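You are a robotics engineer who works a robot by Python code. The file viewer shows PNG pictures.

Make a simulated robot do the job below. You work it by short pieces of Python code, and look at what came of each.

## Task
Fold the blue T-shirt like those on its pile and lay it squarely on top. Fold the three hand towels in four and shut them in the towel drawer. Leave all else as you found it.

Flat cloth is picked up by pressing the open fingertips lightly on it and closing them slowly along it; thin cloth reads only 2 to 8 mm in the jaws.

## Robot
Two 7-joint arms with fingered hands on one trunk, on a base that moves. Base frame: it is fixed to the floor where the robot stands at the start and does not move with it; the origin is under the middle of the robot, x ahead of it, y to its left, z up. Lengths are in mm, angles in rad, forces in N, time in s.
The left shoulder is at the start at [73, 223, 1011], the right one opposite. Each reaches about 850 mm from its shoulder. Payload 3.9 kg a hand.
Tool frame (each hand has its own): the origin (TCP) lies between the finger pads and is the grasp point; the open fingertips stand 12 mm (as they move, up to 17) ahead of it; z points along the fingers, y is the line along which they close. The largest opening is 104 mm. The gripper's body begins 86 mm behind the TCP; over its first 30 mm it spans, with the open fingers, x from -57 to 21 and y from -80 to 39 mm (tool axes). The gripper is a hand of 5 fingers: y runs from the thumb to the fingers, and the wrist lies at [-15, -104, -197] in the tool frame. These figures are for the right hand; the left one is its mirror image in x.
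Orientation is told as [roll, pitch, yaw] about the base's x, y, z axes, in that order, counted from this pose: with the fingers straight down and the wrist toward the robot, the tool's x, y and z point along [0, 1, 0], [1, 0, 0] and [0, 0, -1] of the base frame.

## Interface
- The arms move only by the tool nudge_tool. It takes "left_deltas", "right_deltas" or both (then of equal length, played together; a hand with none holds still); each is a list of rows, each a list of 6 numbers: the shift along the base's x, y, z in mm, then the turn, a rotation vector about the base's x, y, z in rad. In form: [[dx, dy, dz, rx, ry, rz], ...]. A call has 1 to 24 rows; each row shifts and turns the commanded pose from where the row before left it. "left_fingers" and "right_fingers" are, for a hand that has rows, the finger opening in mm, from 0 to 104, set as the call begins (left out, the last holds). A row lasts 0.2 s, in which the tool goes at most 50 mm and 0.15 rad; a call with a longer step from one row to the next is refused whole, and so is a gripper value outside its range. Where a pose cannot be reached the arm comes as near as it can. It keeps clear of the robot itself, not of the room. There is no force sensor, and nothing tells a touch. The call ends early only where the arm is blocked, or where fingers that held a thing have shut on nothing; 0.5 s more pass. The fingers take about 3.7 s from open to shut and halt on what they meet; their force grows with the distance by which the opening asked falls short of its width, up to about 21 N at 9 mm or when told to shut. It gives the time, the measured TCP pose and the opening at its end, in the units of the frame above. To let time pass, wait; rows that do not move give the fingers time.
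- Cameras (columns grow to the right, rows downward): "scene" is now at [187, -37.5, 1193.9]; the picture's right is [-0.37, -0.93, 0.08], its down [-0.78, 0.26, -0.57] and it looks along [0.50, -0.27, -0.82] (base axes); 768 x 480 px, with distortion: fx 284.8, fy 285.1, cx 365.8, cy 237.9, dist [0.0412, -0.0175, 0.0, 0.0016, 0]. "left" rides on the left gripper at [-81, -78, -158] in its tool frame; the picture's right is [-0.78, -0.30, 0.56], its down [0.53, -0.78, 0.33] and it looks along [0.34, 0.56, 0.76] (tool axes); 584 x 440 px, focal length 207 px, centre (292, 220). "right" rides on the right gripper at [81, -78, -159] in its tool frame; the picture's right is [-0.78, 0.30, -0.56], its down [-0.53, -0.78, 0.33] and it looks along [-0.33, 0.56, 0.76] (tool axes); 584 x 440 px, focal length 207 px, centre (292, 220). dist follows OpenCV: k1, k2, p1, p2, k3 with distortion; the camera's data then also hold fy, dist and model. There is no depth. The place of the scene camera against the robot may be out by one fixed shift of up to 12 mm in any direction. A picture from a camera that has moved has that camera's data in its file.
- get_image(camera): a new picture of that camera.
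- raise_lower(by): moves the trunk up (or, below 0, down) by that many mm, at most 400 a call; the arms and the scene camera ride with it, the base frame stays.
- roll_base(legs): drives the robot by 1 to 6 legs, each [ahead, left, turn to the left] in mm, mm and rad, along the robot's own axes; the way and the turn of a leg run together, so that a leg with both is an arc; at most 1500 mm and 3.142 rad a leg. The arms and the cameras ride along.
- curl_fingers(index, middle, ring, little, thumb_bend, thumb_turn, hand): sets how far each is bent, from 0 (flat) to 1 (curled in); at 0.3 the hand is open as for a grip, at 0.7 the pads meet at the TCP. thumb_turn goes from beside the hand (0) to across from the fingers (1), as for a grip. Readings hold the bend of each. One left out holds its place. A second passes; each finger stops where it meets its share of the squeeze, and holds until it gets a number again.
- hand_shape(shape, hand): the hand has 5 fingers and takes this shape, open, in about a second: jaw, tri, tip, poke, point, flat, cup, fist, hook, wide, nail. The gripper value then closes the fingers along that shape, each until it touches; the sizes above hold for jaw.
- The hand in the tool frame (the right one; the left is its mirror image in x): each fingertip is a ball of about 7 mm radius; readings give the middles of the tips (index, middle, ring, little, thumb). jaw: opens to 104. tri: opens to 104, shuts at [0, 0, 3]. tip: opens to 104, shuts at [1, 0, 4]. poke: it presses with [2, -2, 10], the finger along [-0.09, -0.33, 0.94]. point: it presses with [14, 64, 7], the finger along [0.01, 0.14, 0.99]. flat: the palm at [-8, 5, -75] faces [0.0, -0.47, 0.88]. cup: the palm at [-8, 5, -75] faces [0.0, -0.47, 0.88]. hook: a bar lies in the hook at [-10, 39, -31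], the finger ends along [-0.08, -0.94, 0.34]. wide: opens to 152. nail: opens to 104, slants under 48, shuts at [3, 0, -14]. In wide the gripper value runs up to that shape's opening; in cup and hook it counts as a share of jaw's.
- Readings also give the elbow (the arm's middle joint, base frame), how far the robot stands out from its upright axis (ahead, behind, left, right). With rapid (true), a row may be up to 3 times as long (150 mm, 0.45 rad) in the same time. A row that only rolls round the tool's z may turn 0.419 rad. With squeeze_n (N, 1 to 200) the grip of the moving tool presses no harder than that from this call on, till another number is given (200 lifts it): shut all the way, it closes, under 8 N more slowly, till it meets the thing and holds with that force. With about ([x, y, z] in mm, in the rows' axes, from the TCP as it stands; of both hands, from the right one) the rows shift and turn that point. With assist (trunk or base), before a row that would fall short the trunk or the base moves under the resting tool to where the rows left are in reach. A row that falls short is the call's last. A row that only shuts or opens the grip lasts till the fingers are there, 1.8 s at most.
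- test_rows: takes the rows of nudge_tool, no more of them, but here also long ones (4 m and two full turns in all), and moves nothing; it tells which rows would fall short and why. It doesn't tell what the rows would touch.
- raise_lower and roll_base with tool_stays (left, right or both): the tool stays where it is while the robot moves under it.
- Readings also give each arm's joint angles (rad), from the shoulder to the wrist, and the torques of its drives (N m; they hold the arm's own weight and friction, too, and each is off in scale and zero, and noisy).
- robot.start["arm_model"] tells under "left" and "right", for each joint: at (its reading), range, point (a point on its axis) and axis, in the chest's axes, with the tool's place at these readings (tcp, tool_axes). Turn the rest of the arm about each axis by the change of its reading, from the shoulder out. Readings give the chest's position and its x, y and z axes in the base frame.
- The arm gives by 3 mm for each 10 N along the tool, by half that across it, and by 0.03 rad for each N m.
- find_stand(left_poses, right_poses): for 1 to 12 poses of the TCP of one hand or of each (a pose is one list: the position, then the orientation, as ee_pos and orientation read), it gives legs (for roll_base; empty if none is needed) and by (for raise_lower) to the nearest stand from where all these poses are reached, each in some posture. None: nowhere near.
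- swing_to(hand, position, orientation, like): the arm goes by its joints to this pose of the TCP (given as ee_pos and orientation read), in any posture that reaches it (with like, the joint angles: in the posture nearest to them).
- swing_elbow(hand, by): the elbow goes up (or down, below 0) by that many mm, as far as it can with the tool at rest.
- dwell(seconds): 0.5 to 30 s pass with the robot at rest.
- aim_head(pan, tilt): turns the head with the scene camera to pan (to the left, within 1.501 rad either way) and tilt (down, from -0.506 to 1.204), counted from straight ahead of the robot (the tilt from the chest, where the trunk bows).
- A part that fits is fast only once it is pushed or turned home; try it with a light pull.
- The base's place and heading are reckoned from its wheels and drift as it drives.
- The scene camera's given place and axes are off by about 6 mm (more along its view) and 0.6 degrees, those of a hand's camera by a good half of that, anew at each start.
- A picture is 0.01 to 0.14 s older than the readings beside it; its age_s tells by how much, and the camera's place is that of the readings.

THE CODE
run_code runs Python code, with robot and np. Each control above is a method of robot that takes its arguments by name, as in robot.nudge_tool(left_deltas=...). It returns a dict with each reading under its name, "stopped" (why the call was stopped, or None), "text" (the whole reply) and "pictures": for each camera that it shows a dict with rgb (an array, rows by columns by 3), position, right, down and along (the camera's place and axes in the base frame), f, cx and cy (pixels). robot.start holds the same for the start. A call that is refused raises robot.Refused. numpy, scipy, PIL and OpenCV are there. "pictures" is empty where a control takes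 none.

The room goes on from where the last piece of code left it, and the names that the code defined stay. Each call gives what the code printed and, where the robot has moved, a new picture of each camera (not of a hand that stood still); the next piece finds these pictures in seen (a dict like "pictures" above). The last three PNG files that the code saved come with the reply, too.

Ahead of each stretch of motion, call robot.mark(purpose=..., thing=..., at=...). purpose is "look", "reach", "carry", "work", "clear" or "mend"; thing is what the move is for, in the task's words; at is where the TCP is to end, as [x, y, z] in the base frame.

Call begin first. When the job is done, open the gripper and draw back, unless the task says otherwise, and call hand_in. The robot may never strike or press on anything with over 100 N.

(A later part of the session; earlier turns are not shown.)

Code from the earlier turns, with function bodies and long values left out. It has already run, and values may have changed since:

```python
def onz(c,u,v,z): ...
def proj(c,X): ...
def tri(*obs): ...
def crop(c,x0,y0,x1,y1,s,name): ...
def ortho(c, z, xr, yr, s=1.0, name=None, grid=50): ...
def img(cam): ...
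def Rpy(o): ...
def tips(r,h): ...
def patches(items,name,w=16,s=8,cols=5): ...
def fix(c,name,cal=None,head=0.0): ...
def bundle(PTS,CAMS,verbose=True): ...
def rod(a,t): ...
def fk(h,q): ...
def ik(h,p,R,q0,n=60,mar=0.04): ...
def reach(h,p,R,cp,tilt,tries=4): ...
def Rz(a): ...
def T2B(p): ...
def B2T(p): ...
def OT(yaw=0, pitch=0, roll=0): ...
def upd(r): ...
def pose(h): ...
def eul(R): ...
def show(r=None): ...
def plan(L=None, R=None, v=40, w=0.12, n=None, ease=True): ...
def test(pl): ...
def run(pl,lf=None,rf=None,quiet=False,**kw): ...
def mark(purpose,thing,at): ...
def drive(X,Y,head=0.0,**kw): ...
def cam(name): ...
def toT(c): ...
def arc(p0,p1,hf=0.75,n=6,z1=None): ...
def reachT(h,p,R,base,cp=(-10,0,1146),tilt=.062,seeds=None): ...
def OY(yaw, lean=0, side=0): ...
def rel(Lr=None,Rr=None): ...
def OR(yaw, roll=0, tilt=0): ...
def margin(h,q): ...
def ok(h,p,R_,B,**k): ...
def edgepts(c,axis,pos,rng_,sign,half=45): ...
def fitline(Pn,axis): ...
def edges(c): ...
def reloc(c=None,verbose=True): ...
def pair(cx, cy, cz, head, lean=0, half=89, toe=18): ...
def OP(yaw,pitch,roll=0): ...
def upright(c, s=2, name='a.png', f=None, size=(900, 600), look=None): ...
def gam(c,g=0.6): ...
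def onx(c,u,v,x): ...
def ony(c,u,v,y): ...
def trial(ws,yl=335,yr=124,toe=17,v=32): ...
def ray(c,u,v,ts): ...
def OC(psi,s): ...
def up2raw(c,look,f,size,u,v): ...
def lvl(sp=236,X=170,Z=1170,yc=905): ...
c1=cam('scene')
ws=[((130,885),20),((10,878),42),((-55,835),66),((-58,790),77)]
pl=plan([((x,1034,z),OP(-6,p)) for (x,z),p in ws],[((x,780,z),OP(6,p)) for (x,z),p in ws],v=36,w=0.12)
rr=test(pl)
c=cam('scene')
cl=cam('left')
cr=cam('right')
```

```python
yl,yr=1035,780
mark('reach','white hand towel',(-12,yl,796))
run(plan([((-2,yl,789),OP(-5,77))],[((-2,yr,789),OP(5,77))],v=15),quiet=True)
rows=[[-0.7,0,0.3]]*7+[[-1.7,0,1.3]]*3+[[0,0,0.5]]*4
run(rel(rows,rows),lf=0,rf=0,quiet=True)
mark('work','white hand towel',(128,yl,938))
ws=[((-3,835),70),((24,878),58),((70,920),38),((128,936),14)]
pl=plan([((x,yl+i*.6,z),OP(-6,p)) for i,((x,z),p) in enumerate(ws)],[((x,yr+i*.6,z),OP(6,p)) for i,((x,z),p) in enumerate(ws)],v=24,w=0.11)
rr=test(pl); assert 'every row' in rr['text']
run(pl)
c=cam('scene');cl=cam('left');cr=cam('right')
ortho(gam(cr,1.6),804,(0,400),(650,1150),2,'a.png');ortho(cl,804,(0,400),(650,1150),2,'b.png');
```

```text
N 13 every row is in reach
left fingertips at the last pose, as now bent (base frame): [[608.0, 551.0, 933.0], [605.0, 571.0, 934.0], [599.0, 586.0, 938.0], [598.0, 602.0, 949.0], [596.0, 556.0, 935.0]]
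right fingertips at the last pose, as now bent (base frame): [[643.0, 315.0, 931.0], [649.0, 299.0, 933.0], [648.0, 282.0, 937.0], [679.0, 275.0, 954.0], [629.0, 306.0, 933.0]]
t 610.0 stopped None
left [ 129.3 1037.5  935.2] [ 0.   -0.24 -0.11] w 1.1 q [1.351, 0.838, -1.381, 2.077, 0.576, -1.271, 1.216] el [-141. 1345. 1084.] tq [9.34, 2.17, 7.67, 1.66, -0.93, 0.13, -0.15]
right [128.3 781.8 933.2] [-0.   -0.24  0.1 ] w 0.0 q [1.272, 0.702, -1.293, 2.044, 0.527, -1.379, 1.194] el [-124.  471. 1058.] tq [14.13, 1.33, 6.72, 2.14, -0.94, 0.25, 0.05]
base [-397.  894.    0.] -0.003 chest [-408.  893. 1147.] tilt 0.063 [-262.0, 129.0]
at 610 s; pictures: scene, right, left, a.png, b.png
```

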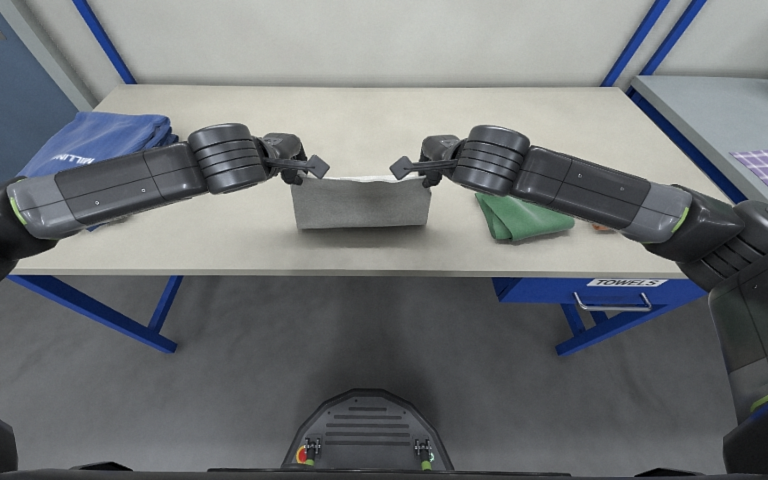

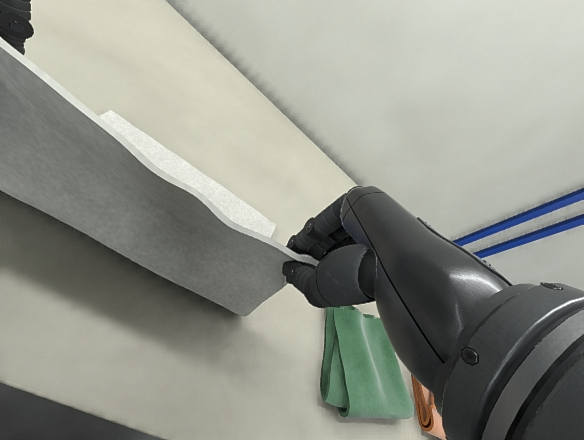

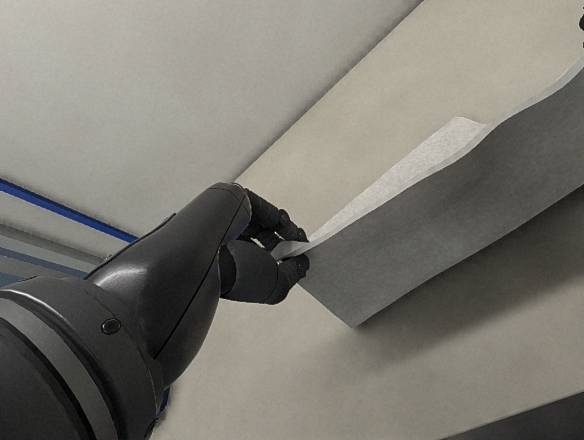

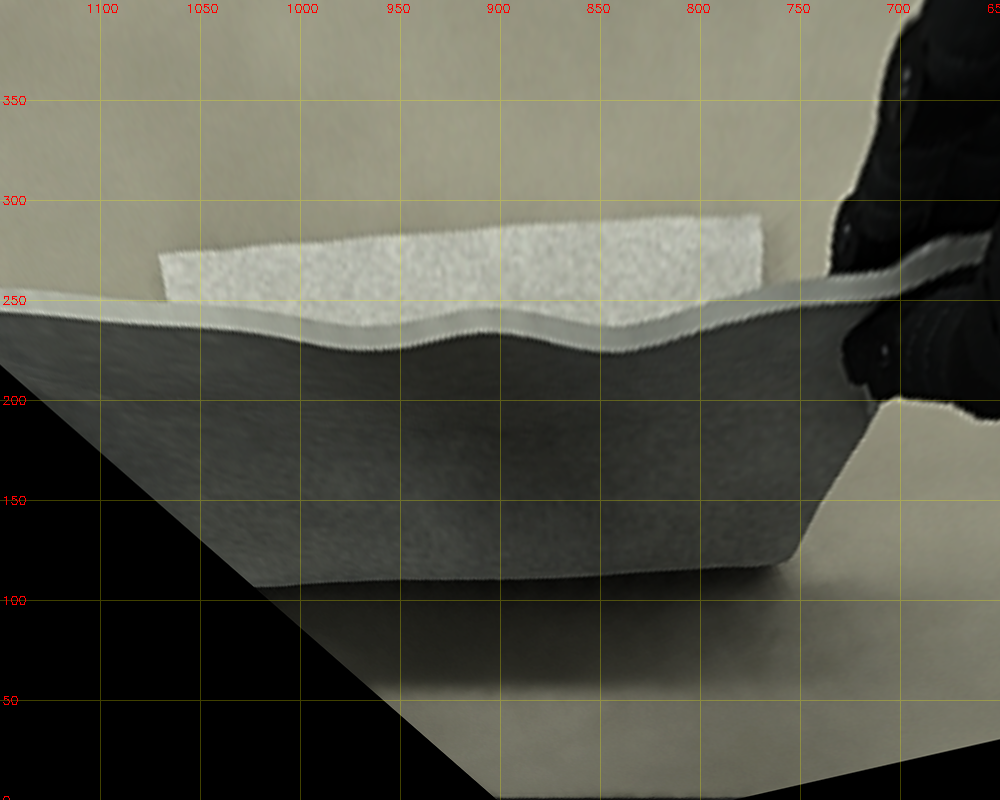

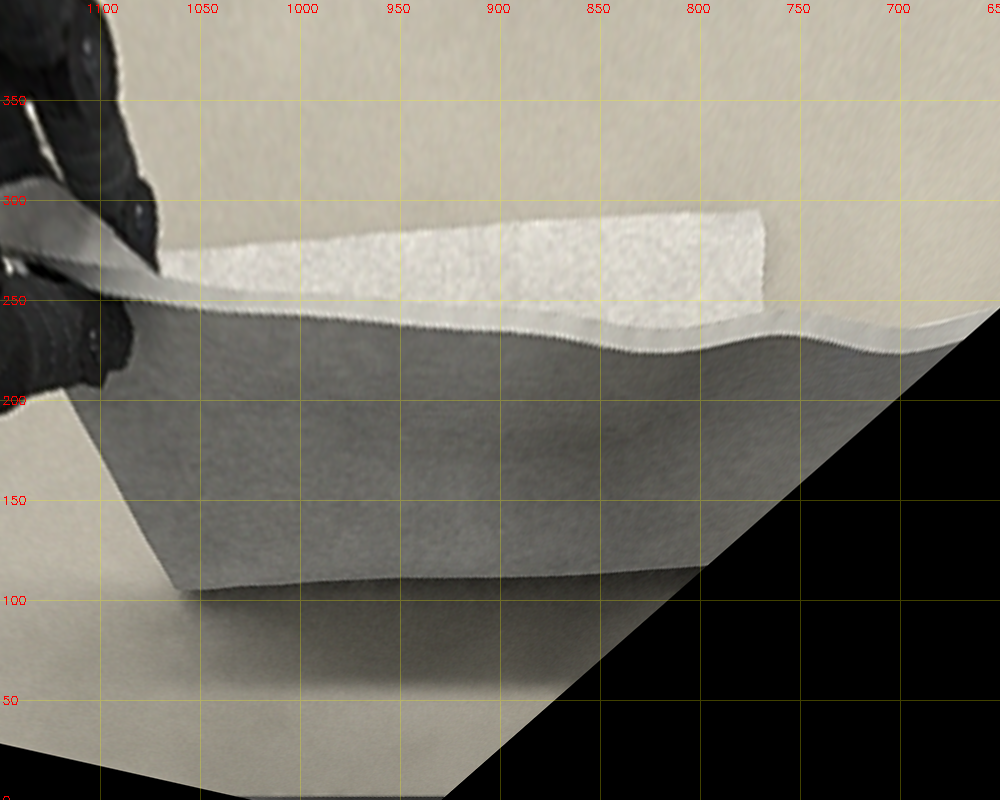

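```python
show()
c=cam('scene')
from PIL import Image
Image.fromarray(c['rgb']).save('s.png')
ortho(c,800,(-50,450),(650,1200),1.6,'a.png',50)
```

```text
t 610.0 stopped None
left [ 129.3 1037.5  935.2] [ 0.   -0.24 -0.11] w 1.1 q [1.351, 0.838, -1.381, 2.077, 0.576, -1.271, 1.216] el [-141. 1345. 1084.] tq [9.34, 2.17, 7.67, 1.66, -0.93, 0.13, -0.15]
right [128.3 781.8 933.2] [-0.   -0.24  0.1 ] w 0.0 q [1.272, 0.702, -1.293, 2.044, 0.527, -1.379, 1.194] el [-124.  471. 1058.] tq [14.13, 1.33, 6.72, 2.14, -0.94, 0.25, 0.05]
base [-397.  894.    0.] -0.003 chest [-408.  893. 1147.] tilt 0.063 [-262.0, 129.0]
at 610 s; pictures: s.png, a.png
```

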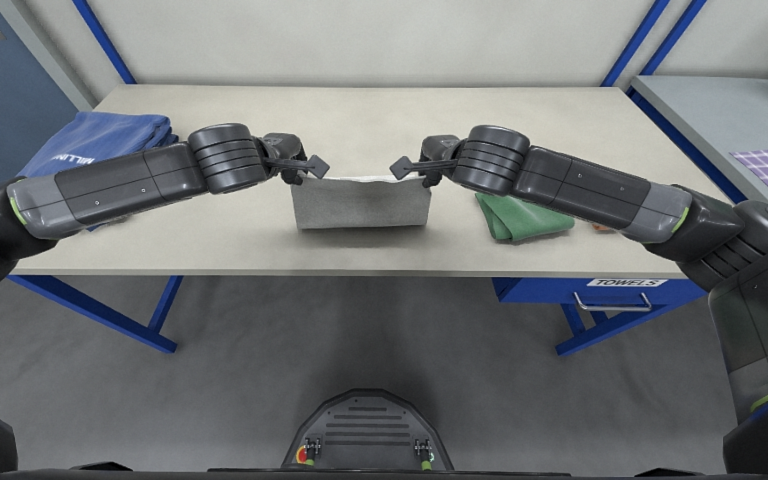

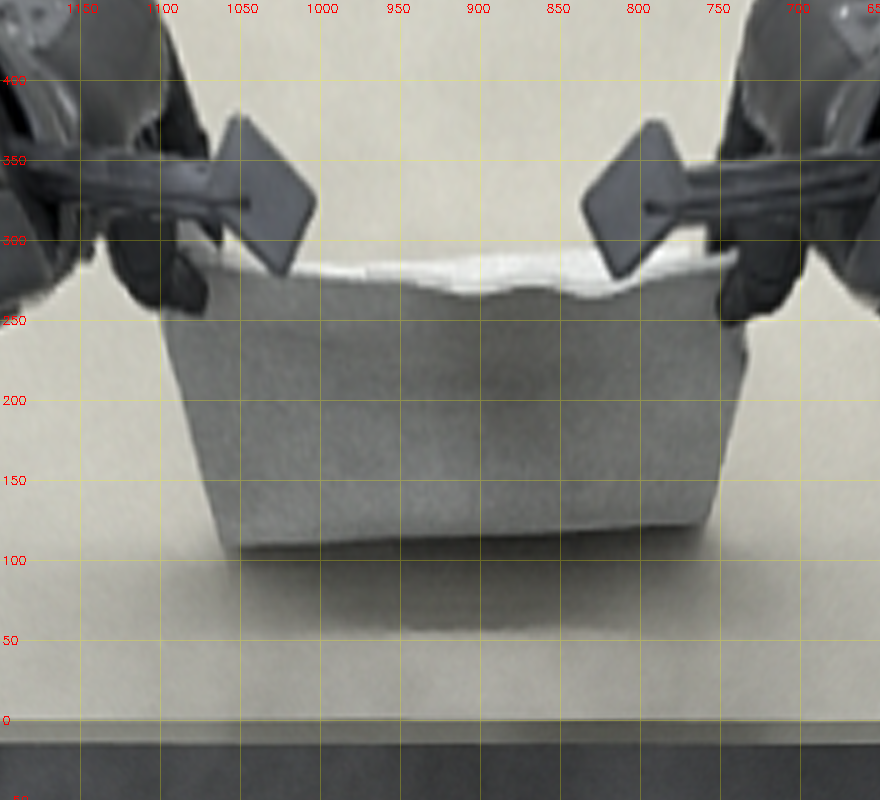

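```python
mark('work','white hand towel',[245,1049,830])
L=[((176,1042,912),OP(-3,-4)),((216,1046,870),OP(-2,-16)),((238,1048,842),OP(-2,-18)),((245,1049,830),OP(-2,-18))]
R=[((186,786,912),OP(9,-4)),((232,789,870),OP(10,-16)),((256,791,842),OP(10,-18)),((263,792,830),OP(10,-18))]
pl=plan(L,R,v=25,w=0.1); rr=test(pl); assert 'every row' in rr['text']
run(pl)
c=cam('scene'); ortho(c,803,(-50,450),(650,1200),1.6,'a.png',50)
upright(cam('left'),look=[260,1020,805],name='b.png',f=600)
upright(cam('right'),look=[275,820,805],name='c.png',f=600);
```

```text
N 9 every row is in reach
left fingertips at the last pose, as now bent (base frame): [[718.0, 579.0, 824.0], [712.0, 599.0, 827.0], [711.0, 615.0, 831.0], [712.0, 631.0, 841.0], [709.0, 585.0, 831.0]]
right fingertips at the last pose, as now bent (base frame): [[770.0, 344.0, 824.0], [773.0, 326.0, 827.0], [781.0, 313.0, 831.0], [820.0, 310.0, 830.0], [762.0, 336.0, 831.0]]
t 612.4 stopped None
left [ 243.8 1048.8  829.5] [-0.    0.32 -0.04] w 0.9 q [1.386, 0.354, -1.375, 0.925, 1.152, -1.234, 0.559] el [ -62. 1209. 1073.] tq [13.93, 1.54, 5.76, 1.94, -0.28, 0.26, -0.14]
right [263.  792.3 830.9] [0.01 0.32 0.18] w 0.0 q [1.391, 0.124, -1.279, 0.634, 1.126, -1.208, 0.321] el [ -51.  646. 1073.] tq [20.38, -0.14, 3.76, 2.55, -0.2, 0.48, 0.01]
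base [-397.  894.    0.] -0.003 chest [-406.  893. 1147.] tilt 0.064 [-262.0, 129.0]
at 613 s; pictures: scene, right, left, a.png, b.png, c.png
```

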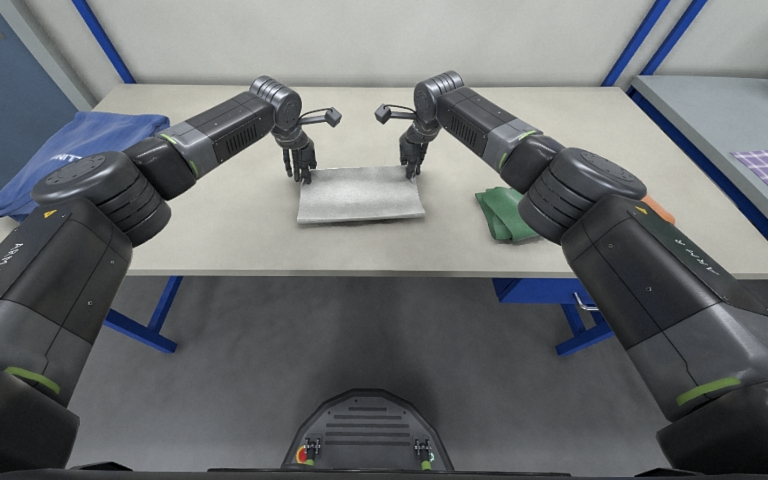

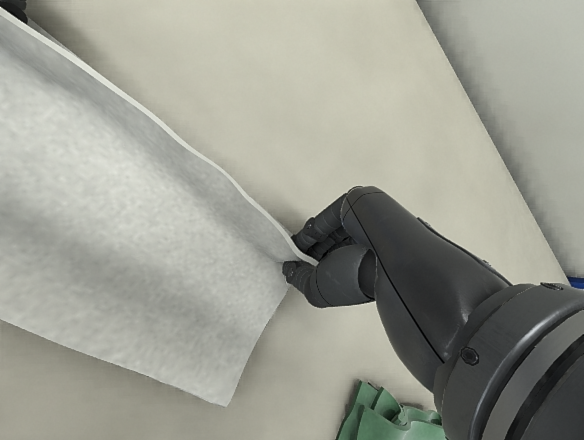

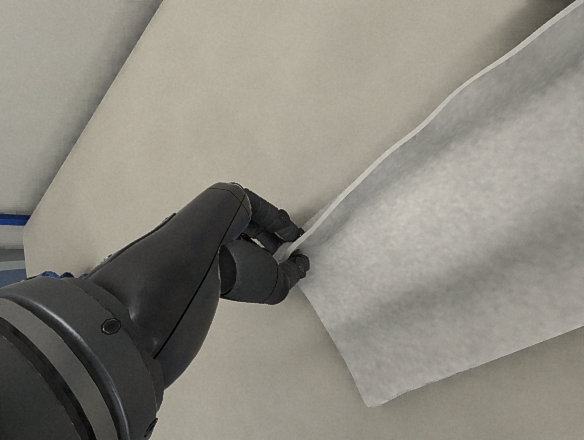

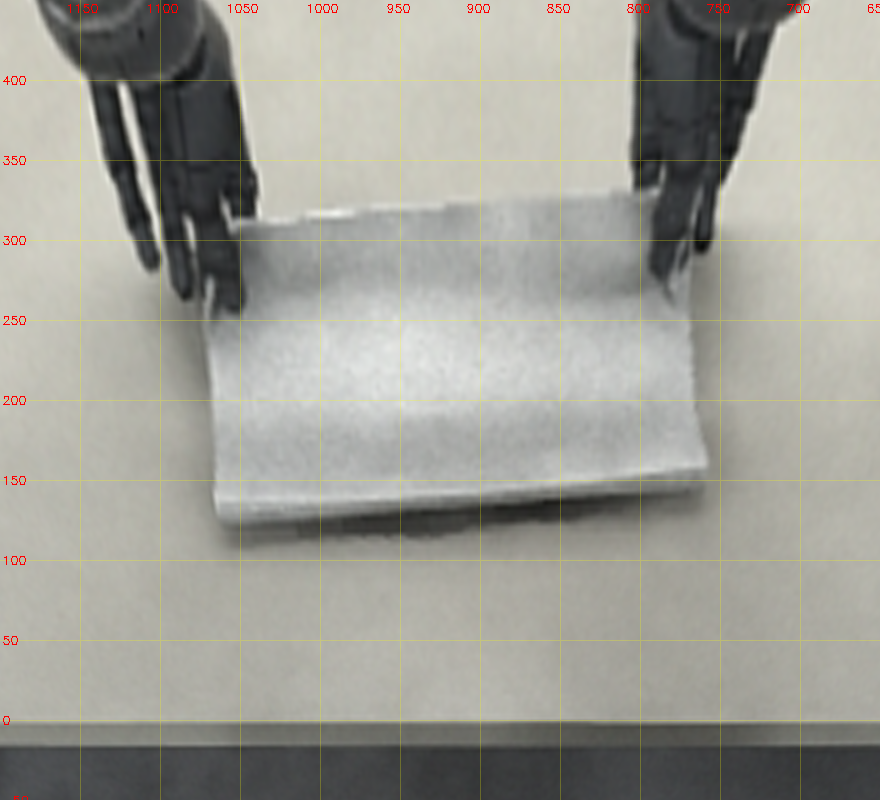

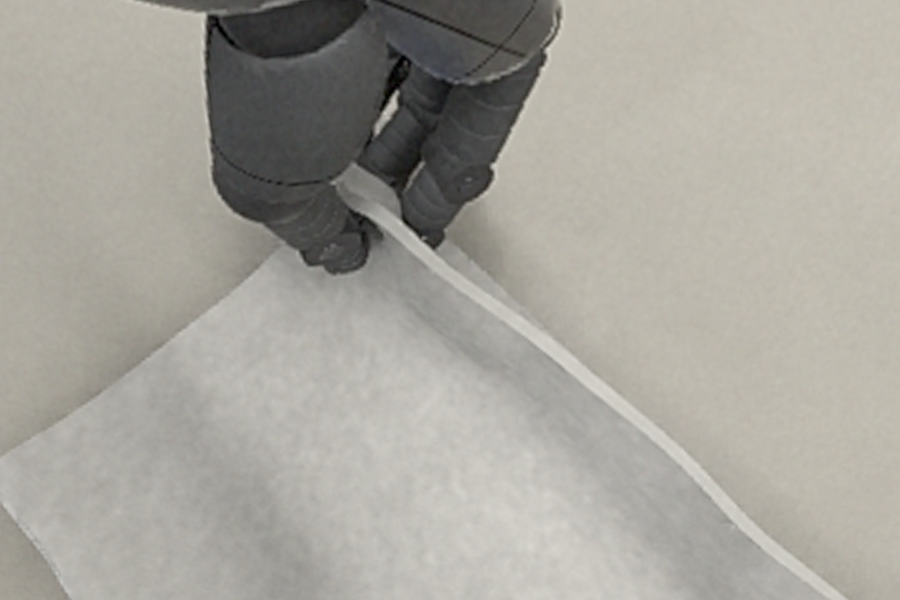

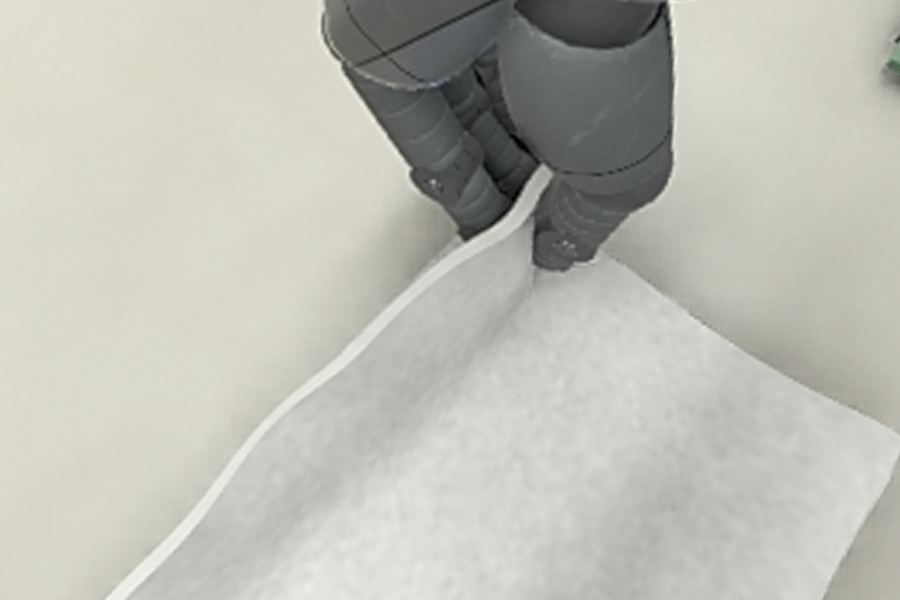

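```python
mark('clear','white hand towel',[295,1052,890])
run(rel([[0,0,.6]]*6,[[0,0,.6]]*6),lf=38,rf=38,quiet=True)
pL=pose('left')[0];pR=pose('right')[0]
L=[((pL[0]+25,pL[1]+2,838),OP(-2,-6)),((pL[0]+50,pL[1]+3,848),OP(-2,4)),((pL[0]+55,pL[1]+3,890),OP(-2,6))]
R=[((pR[0]+25,pR[1]+2,838),OP(10,-6)),((pR[0]+50,pR[1]+3,848),OP(10,4)),((pR[0]+55,pR[1]+3,890),OP(10,6))]
pl=plan(L,R,v=20,w=0.1); rr=test(pl); assert 'every row' in rr['text']
run(pl)
c=cam('scene'); ortho(c,806,(-50,450),(650,1200),1.6,'a.png',50)
upright(cam('left'),look=[240,1000,805],name='b.png',f=600)
upright(cam('right'),look=[255,840,805],name='c.png',f=600);
```

```text
N 7 every row is in reach
left fingertips at the last pose, as now bent (base frame): [[791.0, 596.0, 890.0], [789.0, 613.0, 890.0], [788.0, 629.0, 894.0], [787.0, 645.0, 906.0], [738.0, 596.0, 885.0]]
right fingertips at the last pose, as now bent (base frame): [[844.0, 361.0, 889.0], [849.0, 346.0, 889.0], [854.0, 330.0, 893.0], [859.0, 316.0, 905.0], [796.0, 340.0, 884.0]]
t 618.1 stopped None
left [ 299.4 1051.3  890.4] [ 0.01 -0.11 -0.04] w 37.6 q [1.412, 0.476, -1.395, 1.176, 0.838, -0.991, 0.813] el [ -74. 1246. 1084.] tq [13.59, 1.16, 6.92, 2.02, -0.55, 0.33, -0.2]
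right [317.2 795.1 890.3] [-0.   -0.11  0.17] w 37.5 q [1.395, 0.291, -1.314, 0.977, 0.873, -0.941, 0.607] el [ -59.  592. 1076.] tq [20.47, 0.31, 5.62, 2.5, -0.41, 0.79, 0.04]
base [-397.  894.    0.] -0.003 chest [-406.  893. 1148.] tilt 0.064 [-262.0, 129.0]
at 618 s; pictures: scene, right, left, a.png, b.png, c.png
```

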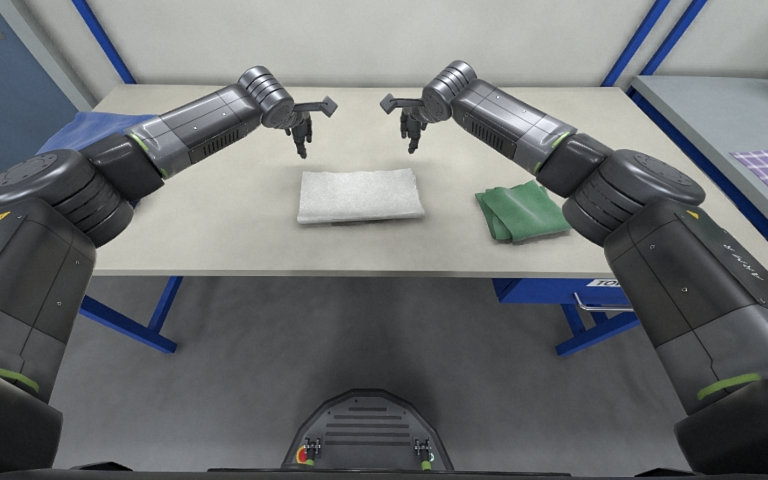

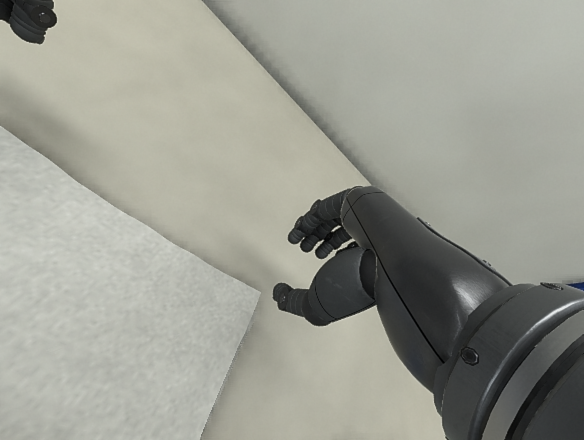

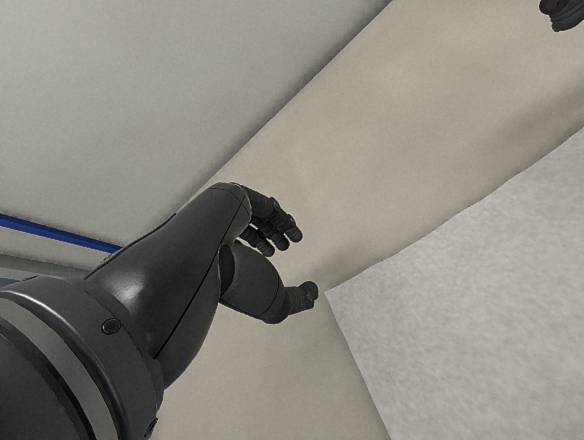

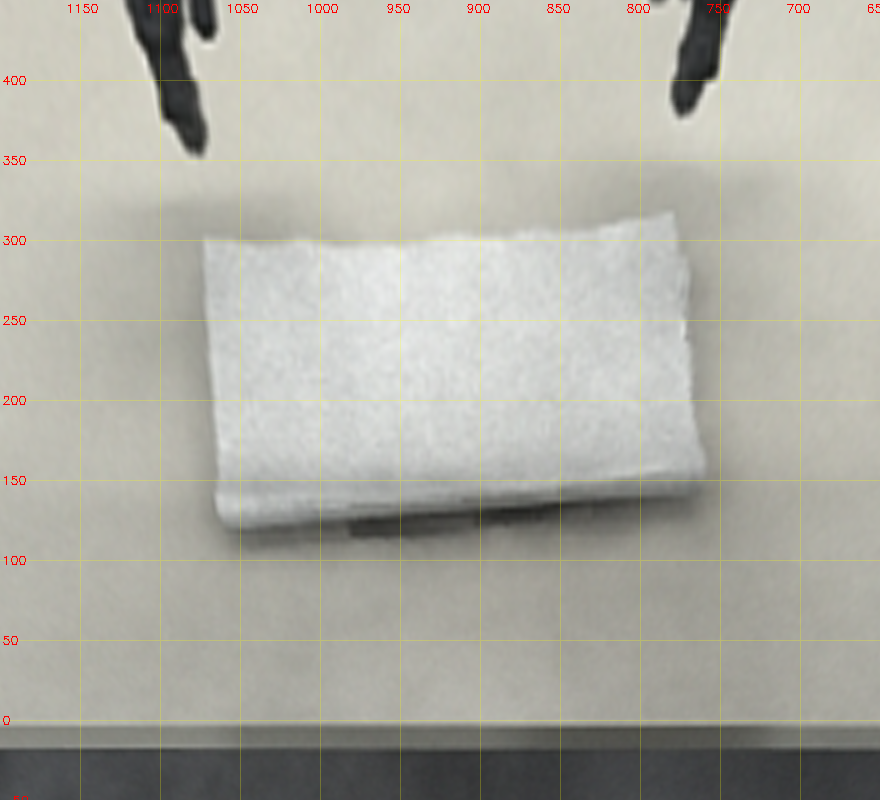

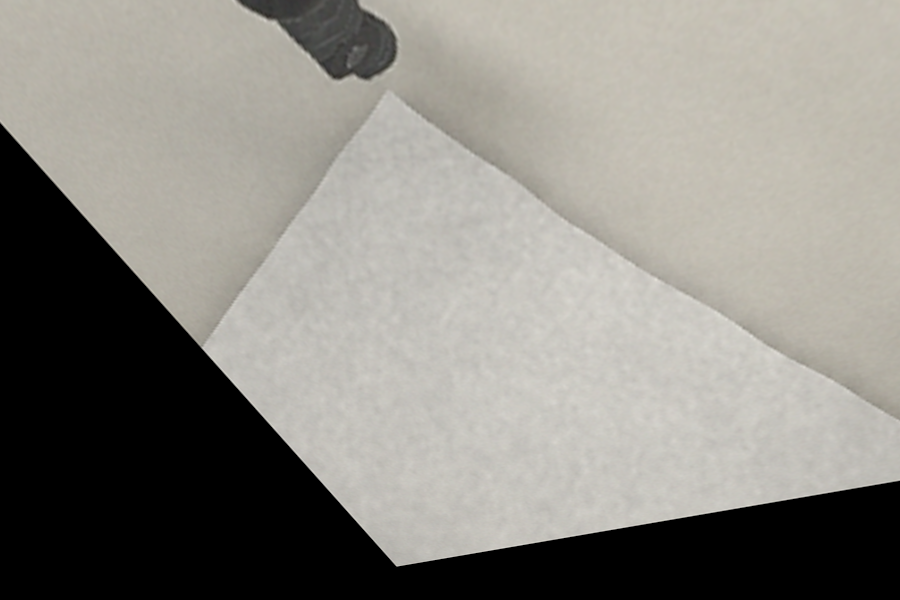

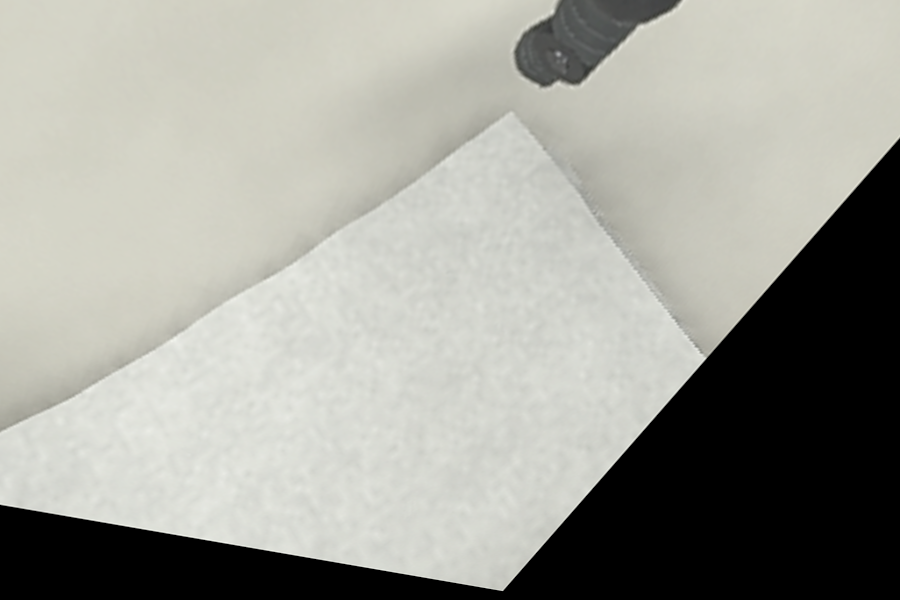

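```python
c=cam('scene');cl=cam('left');cr=cam('right')
crop(c,285,155,435,240,6,'a.png')
crop(cl,290,260,440,400,6,'b.png')
crop(cr,150,260,300,440,5,'c.png')
print(tri((c,302.5,172),(cl,325,290)), tri((c,411,168.5),(cr,260,292)))
print(onz(cl,325,290,808),onz(cr,260,292,808),onz(c,302.5,172,808),onz(c,411,168.5,808))
```

```text
(array([ 295.9, 1072. ,  806.6]), [0.0, 0.0]) (array([313.2, 777.9, 805.8]), [0.4, 0.4])
[ 295.395 1071.495  808.   ] [312.137 779.11  808.   ] [ 294.316 1071.531  808.   ] [310.968 777.935 808.   ]
at 618 s; pictures: a.png, b.png, c.png
```

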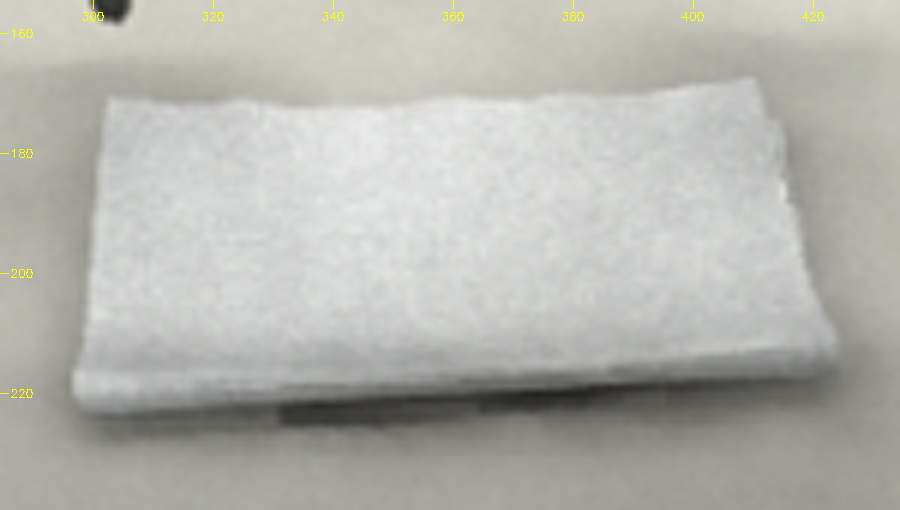

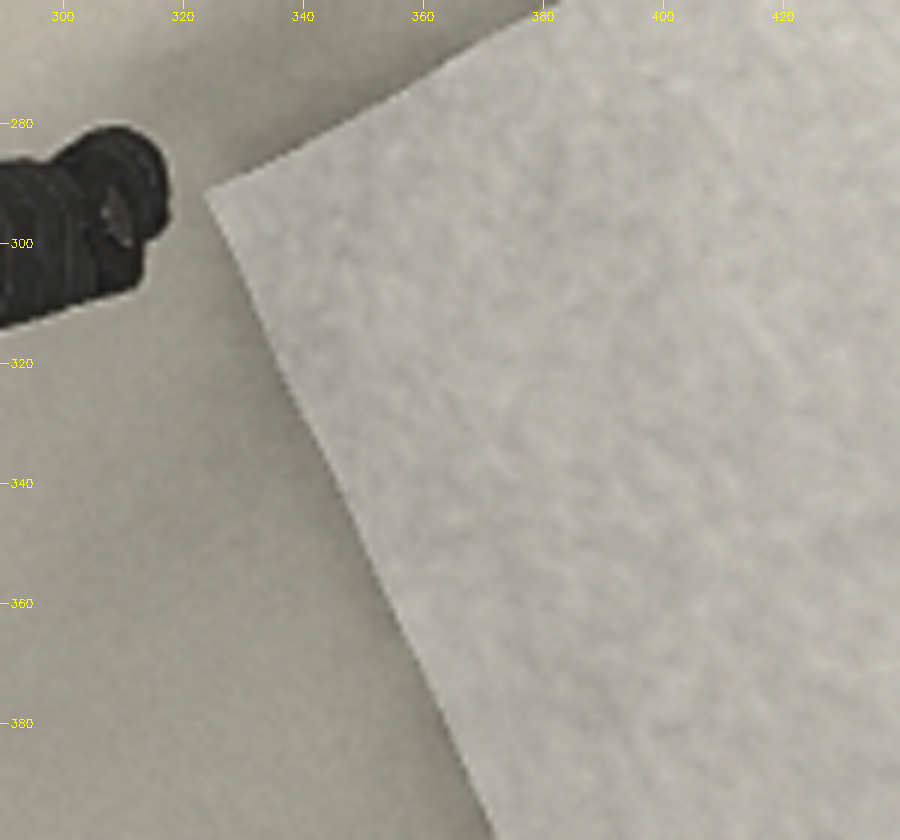

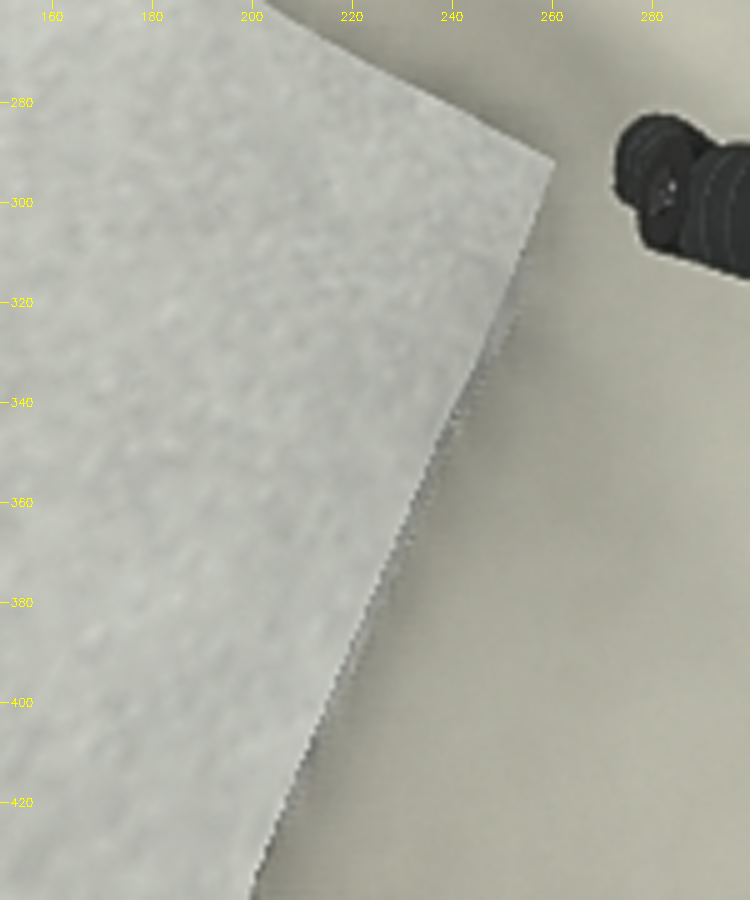

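```python
RL9=OR(-86,2,1)
pl=plan([((258,985,890),OR(-46,6,0)),((214,917,852),RL9)],[((200,690,935),OP(18,12)),((60,600,950),OP(25,15))],v=30,w=0.12)
rr=test(pl); assert 'every row' in rr['text']
mark('reach','white hand towel',(214,917,815))
run(pl,lf=104,quiet=True)
run(plan([((214,917,824),RL9),((214,917,815),RL9)],None,v=10),quiet=True)
mark('work','white hand towel',(114,990,815))
pl=plan([((205,931,815),OR(-60,1,1)),((177,960,815),OR(-28,0,1)),((143,982,815),OR(-2,0,1)),((114,990,815),OR(6,0,1))],None,v=14,w=0.09)
rr=test(pl); assert 'every row' in rr['text']
run(pl)
c=cam('scene');cl=cam('left');cr=cam('right')
ortho(c,808,(-100,350),(750,1220),2,'a.png');
```

```text
N 15 every row is in reach
left fingertips at the last pose, as now bent (base frame): [[700.0, 427.0, 849.0], [717.0, 431.0, 849.0], [733.0, 433.0, 854.0], [748.0, 435.0, 867.0], [695.0, 480.0, 849.0]]
right fingertips at the last pose, as now bent (base frame): [[615.0, 135.0, 953.0], [623.0, 122.0, 953.0], [632.0, 107.0, 957.0], [639.0, 94.0, 969.0], [574.0, 103.0, 940.0]]
N 22 every row is in reach
left fingertips at the last pose, as now bent (base frame): [[648.0, 519.0, 810.0], [645.0, 536.0, 809.0], [641.0, 551.0, 813.0], [634.0, 566.0, 832.0], [532.0, 495.0, 810.0]]
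t 629.0 stopped None
left [115.2 989.5 816.5] [-0.   -0.02  0.1 ] w 90.8 q [1.15, 0.571, -1.396, 1.84, 0.506, -1.438, 1.382] el [-111. 1274. 1016.] tq [8.09, 1.47, 4.91, 1.74, 0.02, -0.58, -0.19]
right [ 59.6 599.7 950.3] [-0.   -0.26  0.43] w 37.5 q [1.171, 1.452, -1.187, 2.161, 1.154, -0.677, 0.422] el [-318.  346. 1127.] tq [8.49, 4.72, 7.12, 0.75, -0.23, 0.87, 0.03]
base [-397.  894.    0.] -0.003 chest [-409.  891. 1147.] tilt 0.062 [-262.0, 129.0]
at 631 s; pictures: scene, right, left, a.png
```

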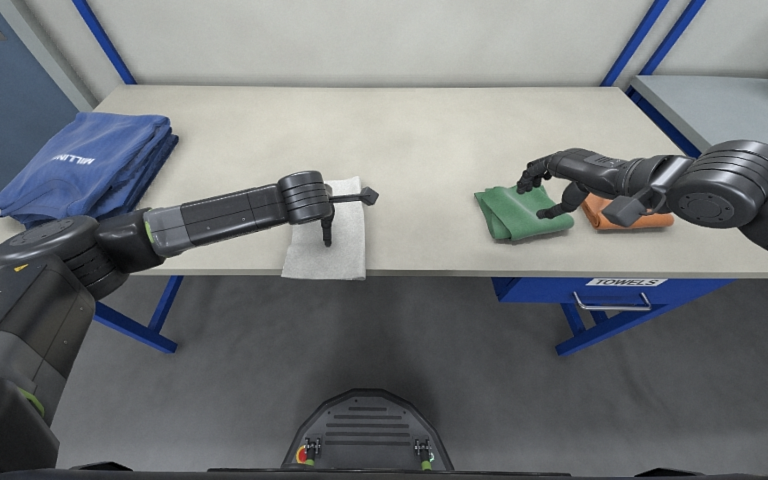

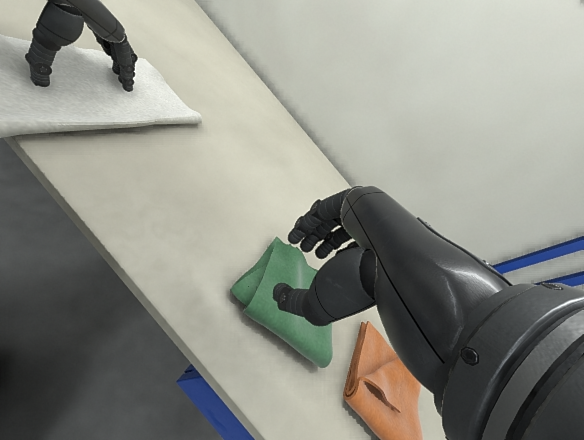

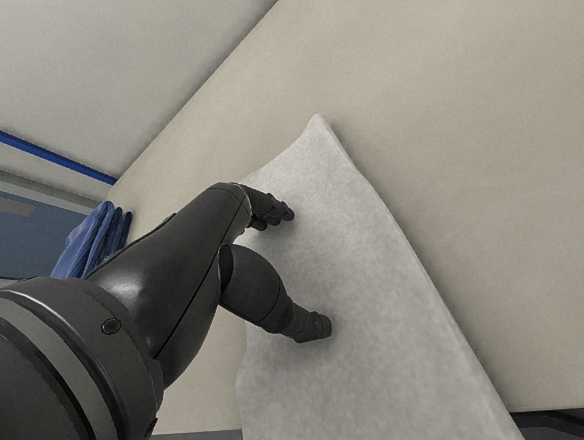

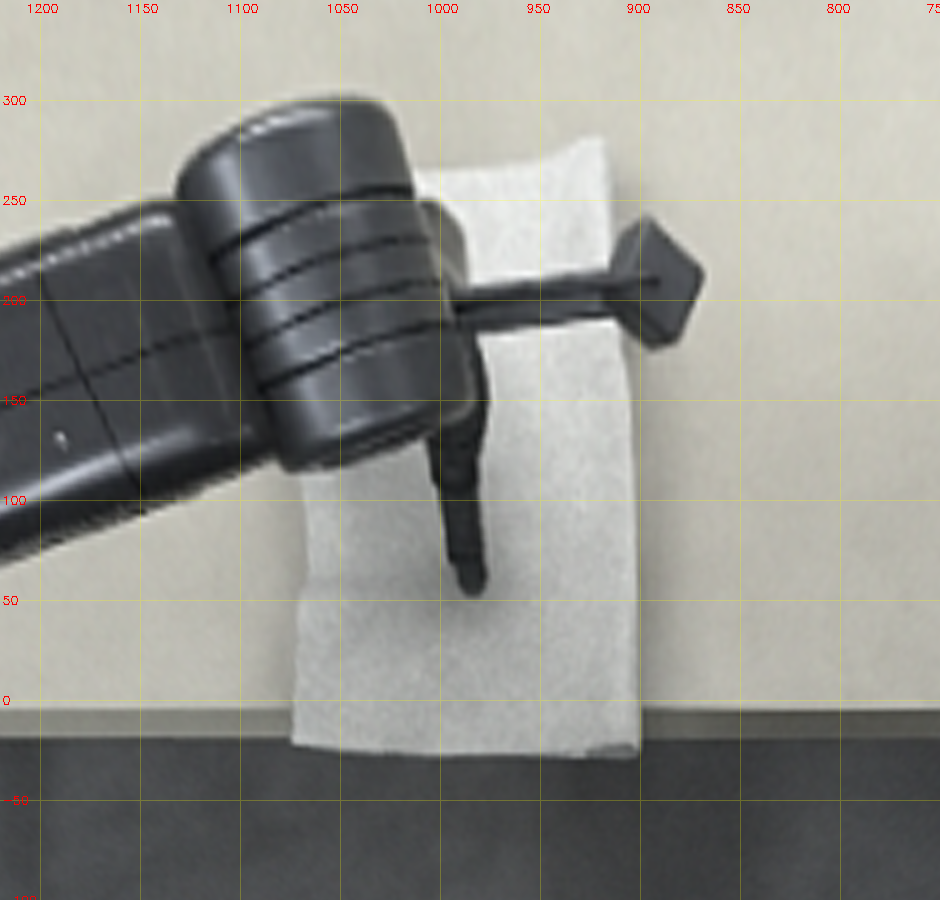

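```python
upright(cr,look=(40,930,800),f=1100,name='c.png',size=(1100,600))
crop(c,270,230,390,300,7,'a.png')
ortho(cl,808,(-100,350),(750,1220),2,'b.png');
```

```text
at 631 s; pictures: c.png, a.png, b.png
```

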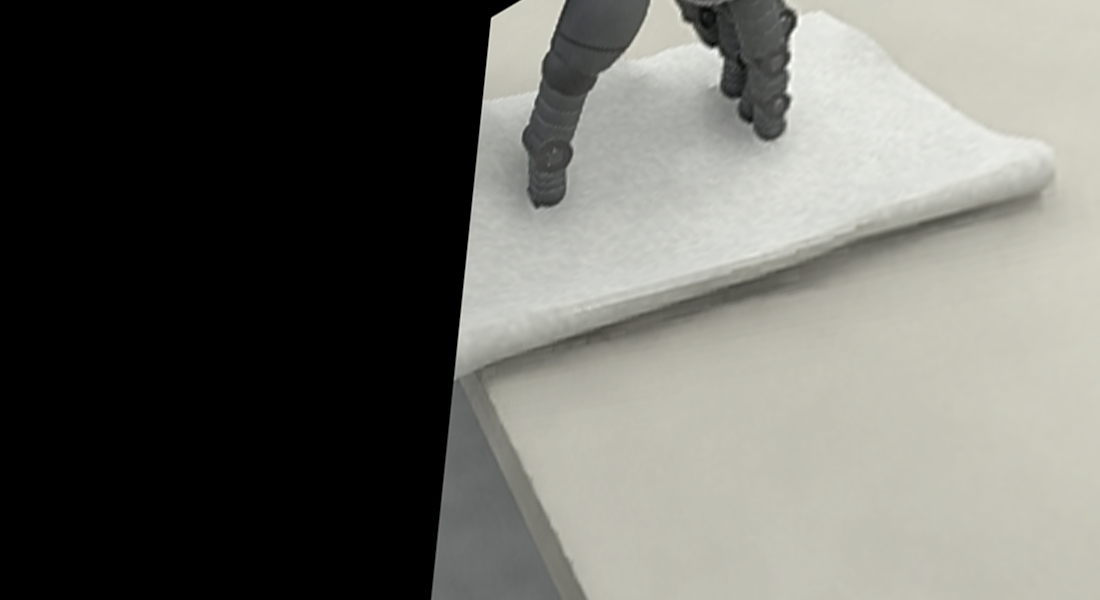

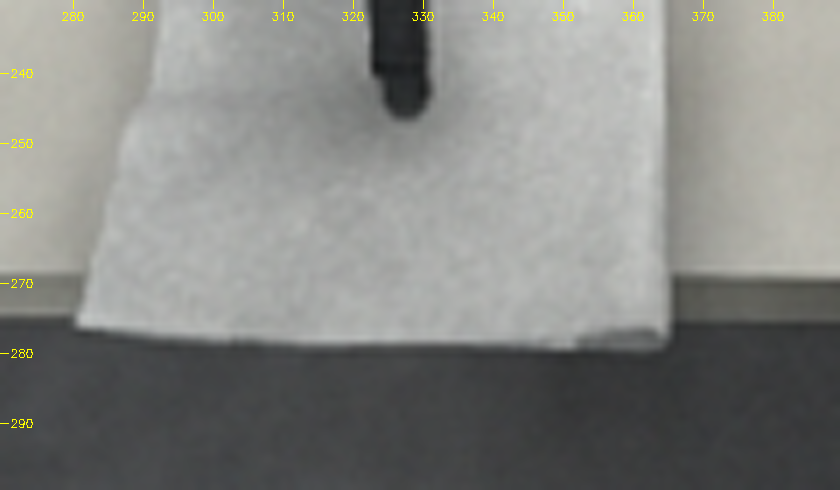

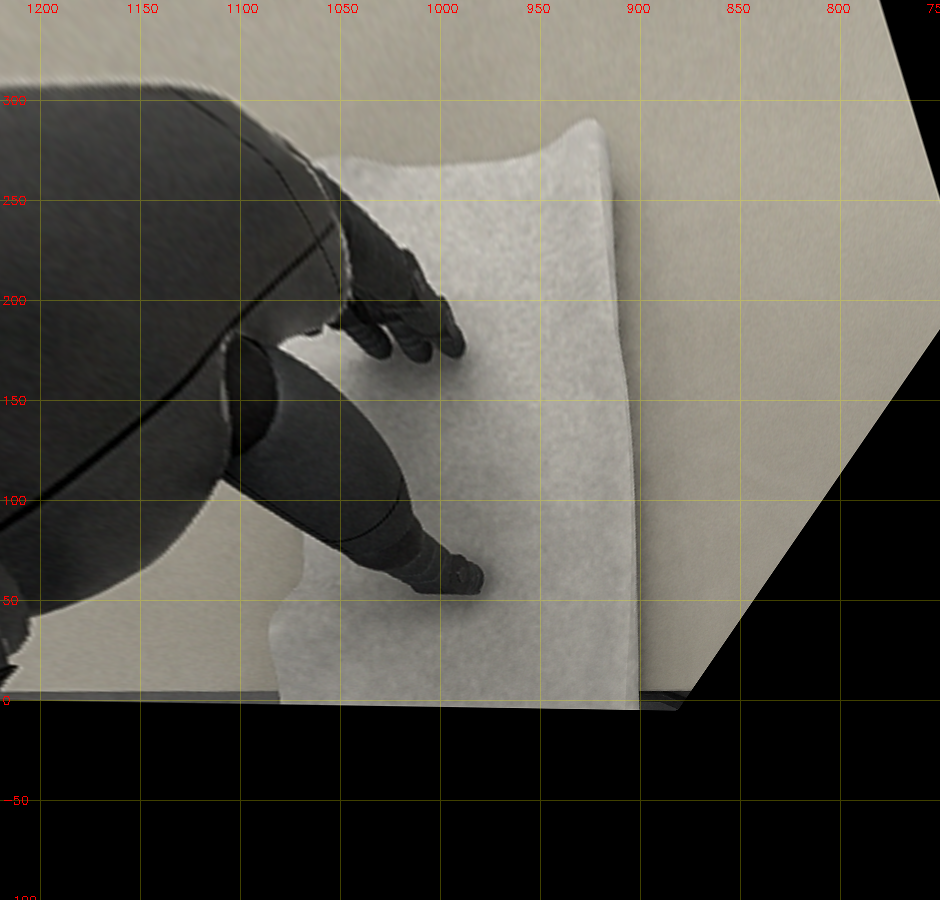

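```python
run(plan([((108,990,815),OR(6,0,1))],None,v=7),quiet=True)
mark('reach','white hand towel',(-12,992,797))
pl=plan([((107,990,845),OP(4,2)),((10,991,875),OP(2,35)),((-56,992,832),OP(0,65)),((-58,992,792),OP(0,77))],None,v=32,w=0.12)
rr=test(pl); assert 'every row' in rr['text']
run(pl,lf=76)
c=cam('scene');cl=cam('left');cr=cam('right')
ortho(c,808,(-100,350),(750,1220),2,'a.png')
upright(cl,look=(-20,990,790),f=600,name='b.png',size=(1100,500));
```

```text
N 14 every row is in reach
left fingertips at the last pose, as now bent (base frame): [[435.0, 484.0, 836.0], [434.0, 500.0, 844.0], [428.0, 515.0, 844.0], [406.0, 528.0, 846.0], [408.0, 484.0, 732.0]]
t 638.1 stopped None
left [-59.5 992.5 785.8] [ 0.02 -1.34 -0.02] w 77.0 q [0.422, 0.564, -1.758, 1.73, -1.648, -1.78, 1.958] el [-269. 1273.  876.] tq [4.67, 2.26, 2.65, 4.32, -0.91, -0.59, -0.13]
right [ 58.8 599.7 950.6] [-0.   -0.26  0.43] w 37.5 q [1.169, 1.45, -1.189, 2.159, 1.152, -0.674, 0.422] el [-318.  346. 1127.] tq [8.41, 4.1, 7.31, 0.75, -0.19, 0.85, 0.05]
base [-397.  894.    0.] -0.003 chest [-410.  891. 1148.] tilt 0.06 [-262.0, 129.0]
at 638 s; pictures: scene, left, a.png, b.png
```

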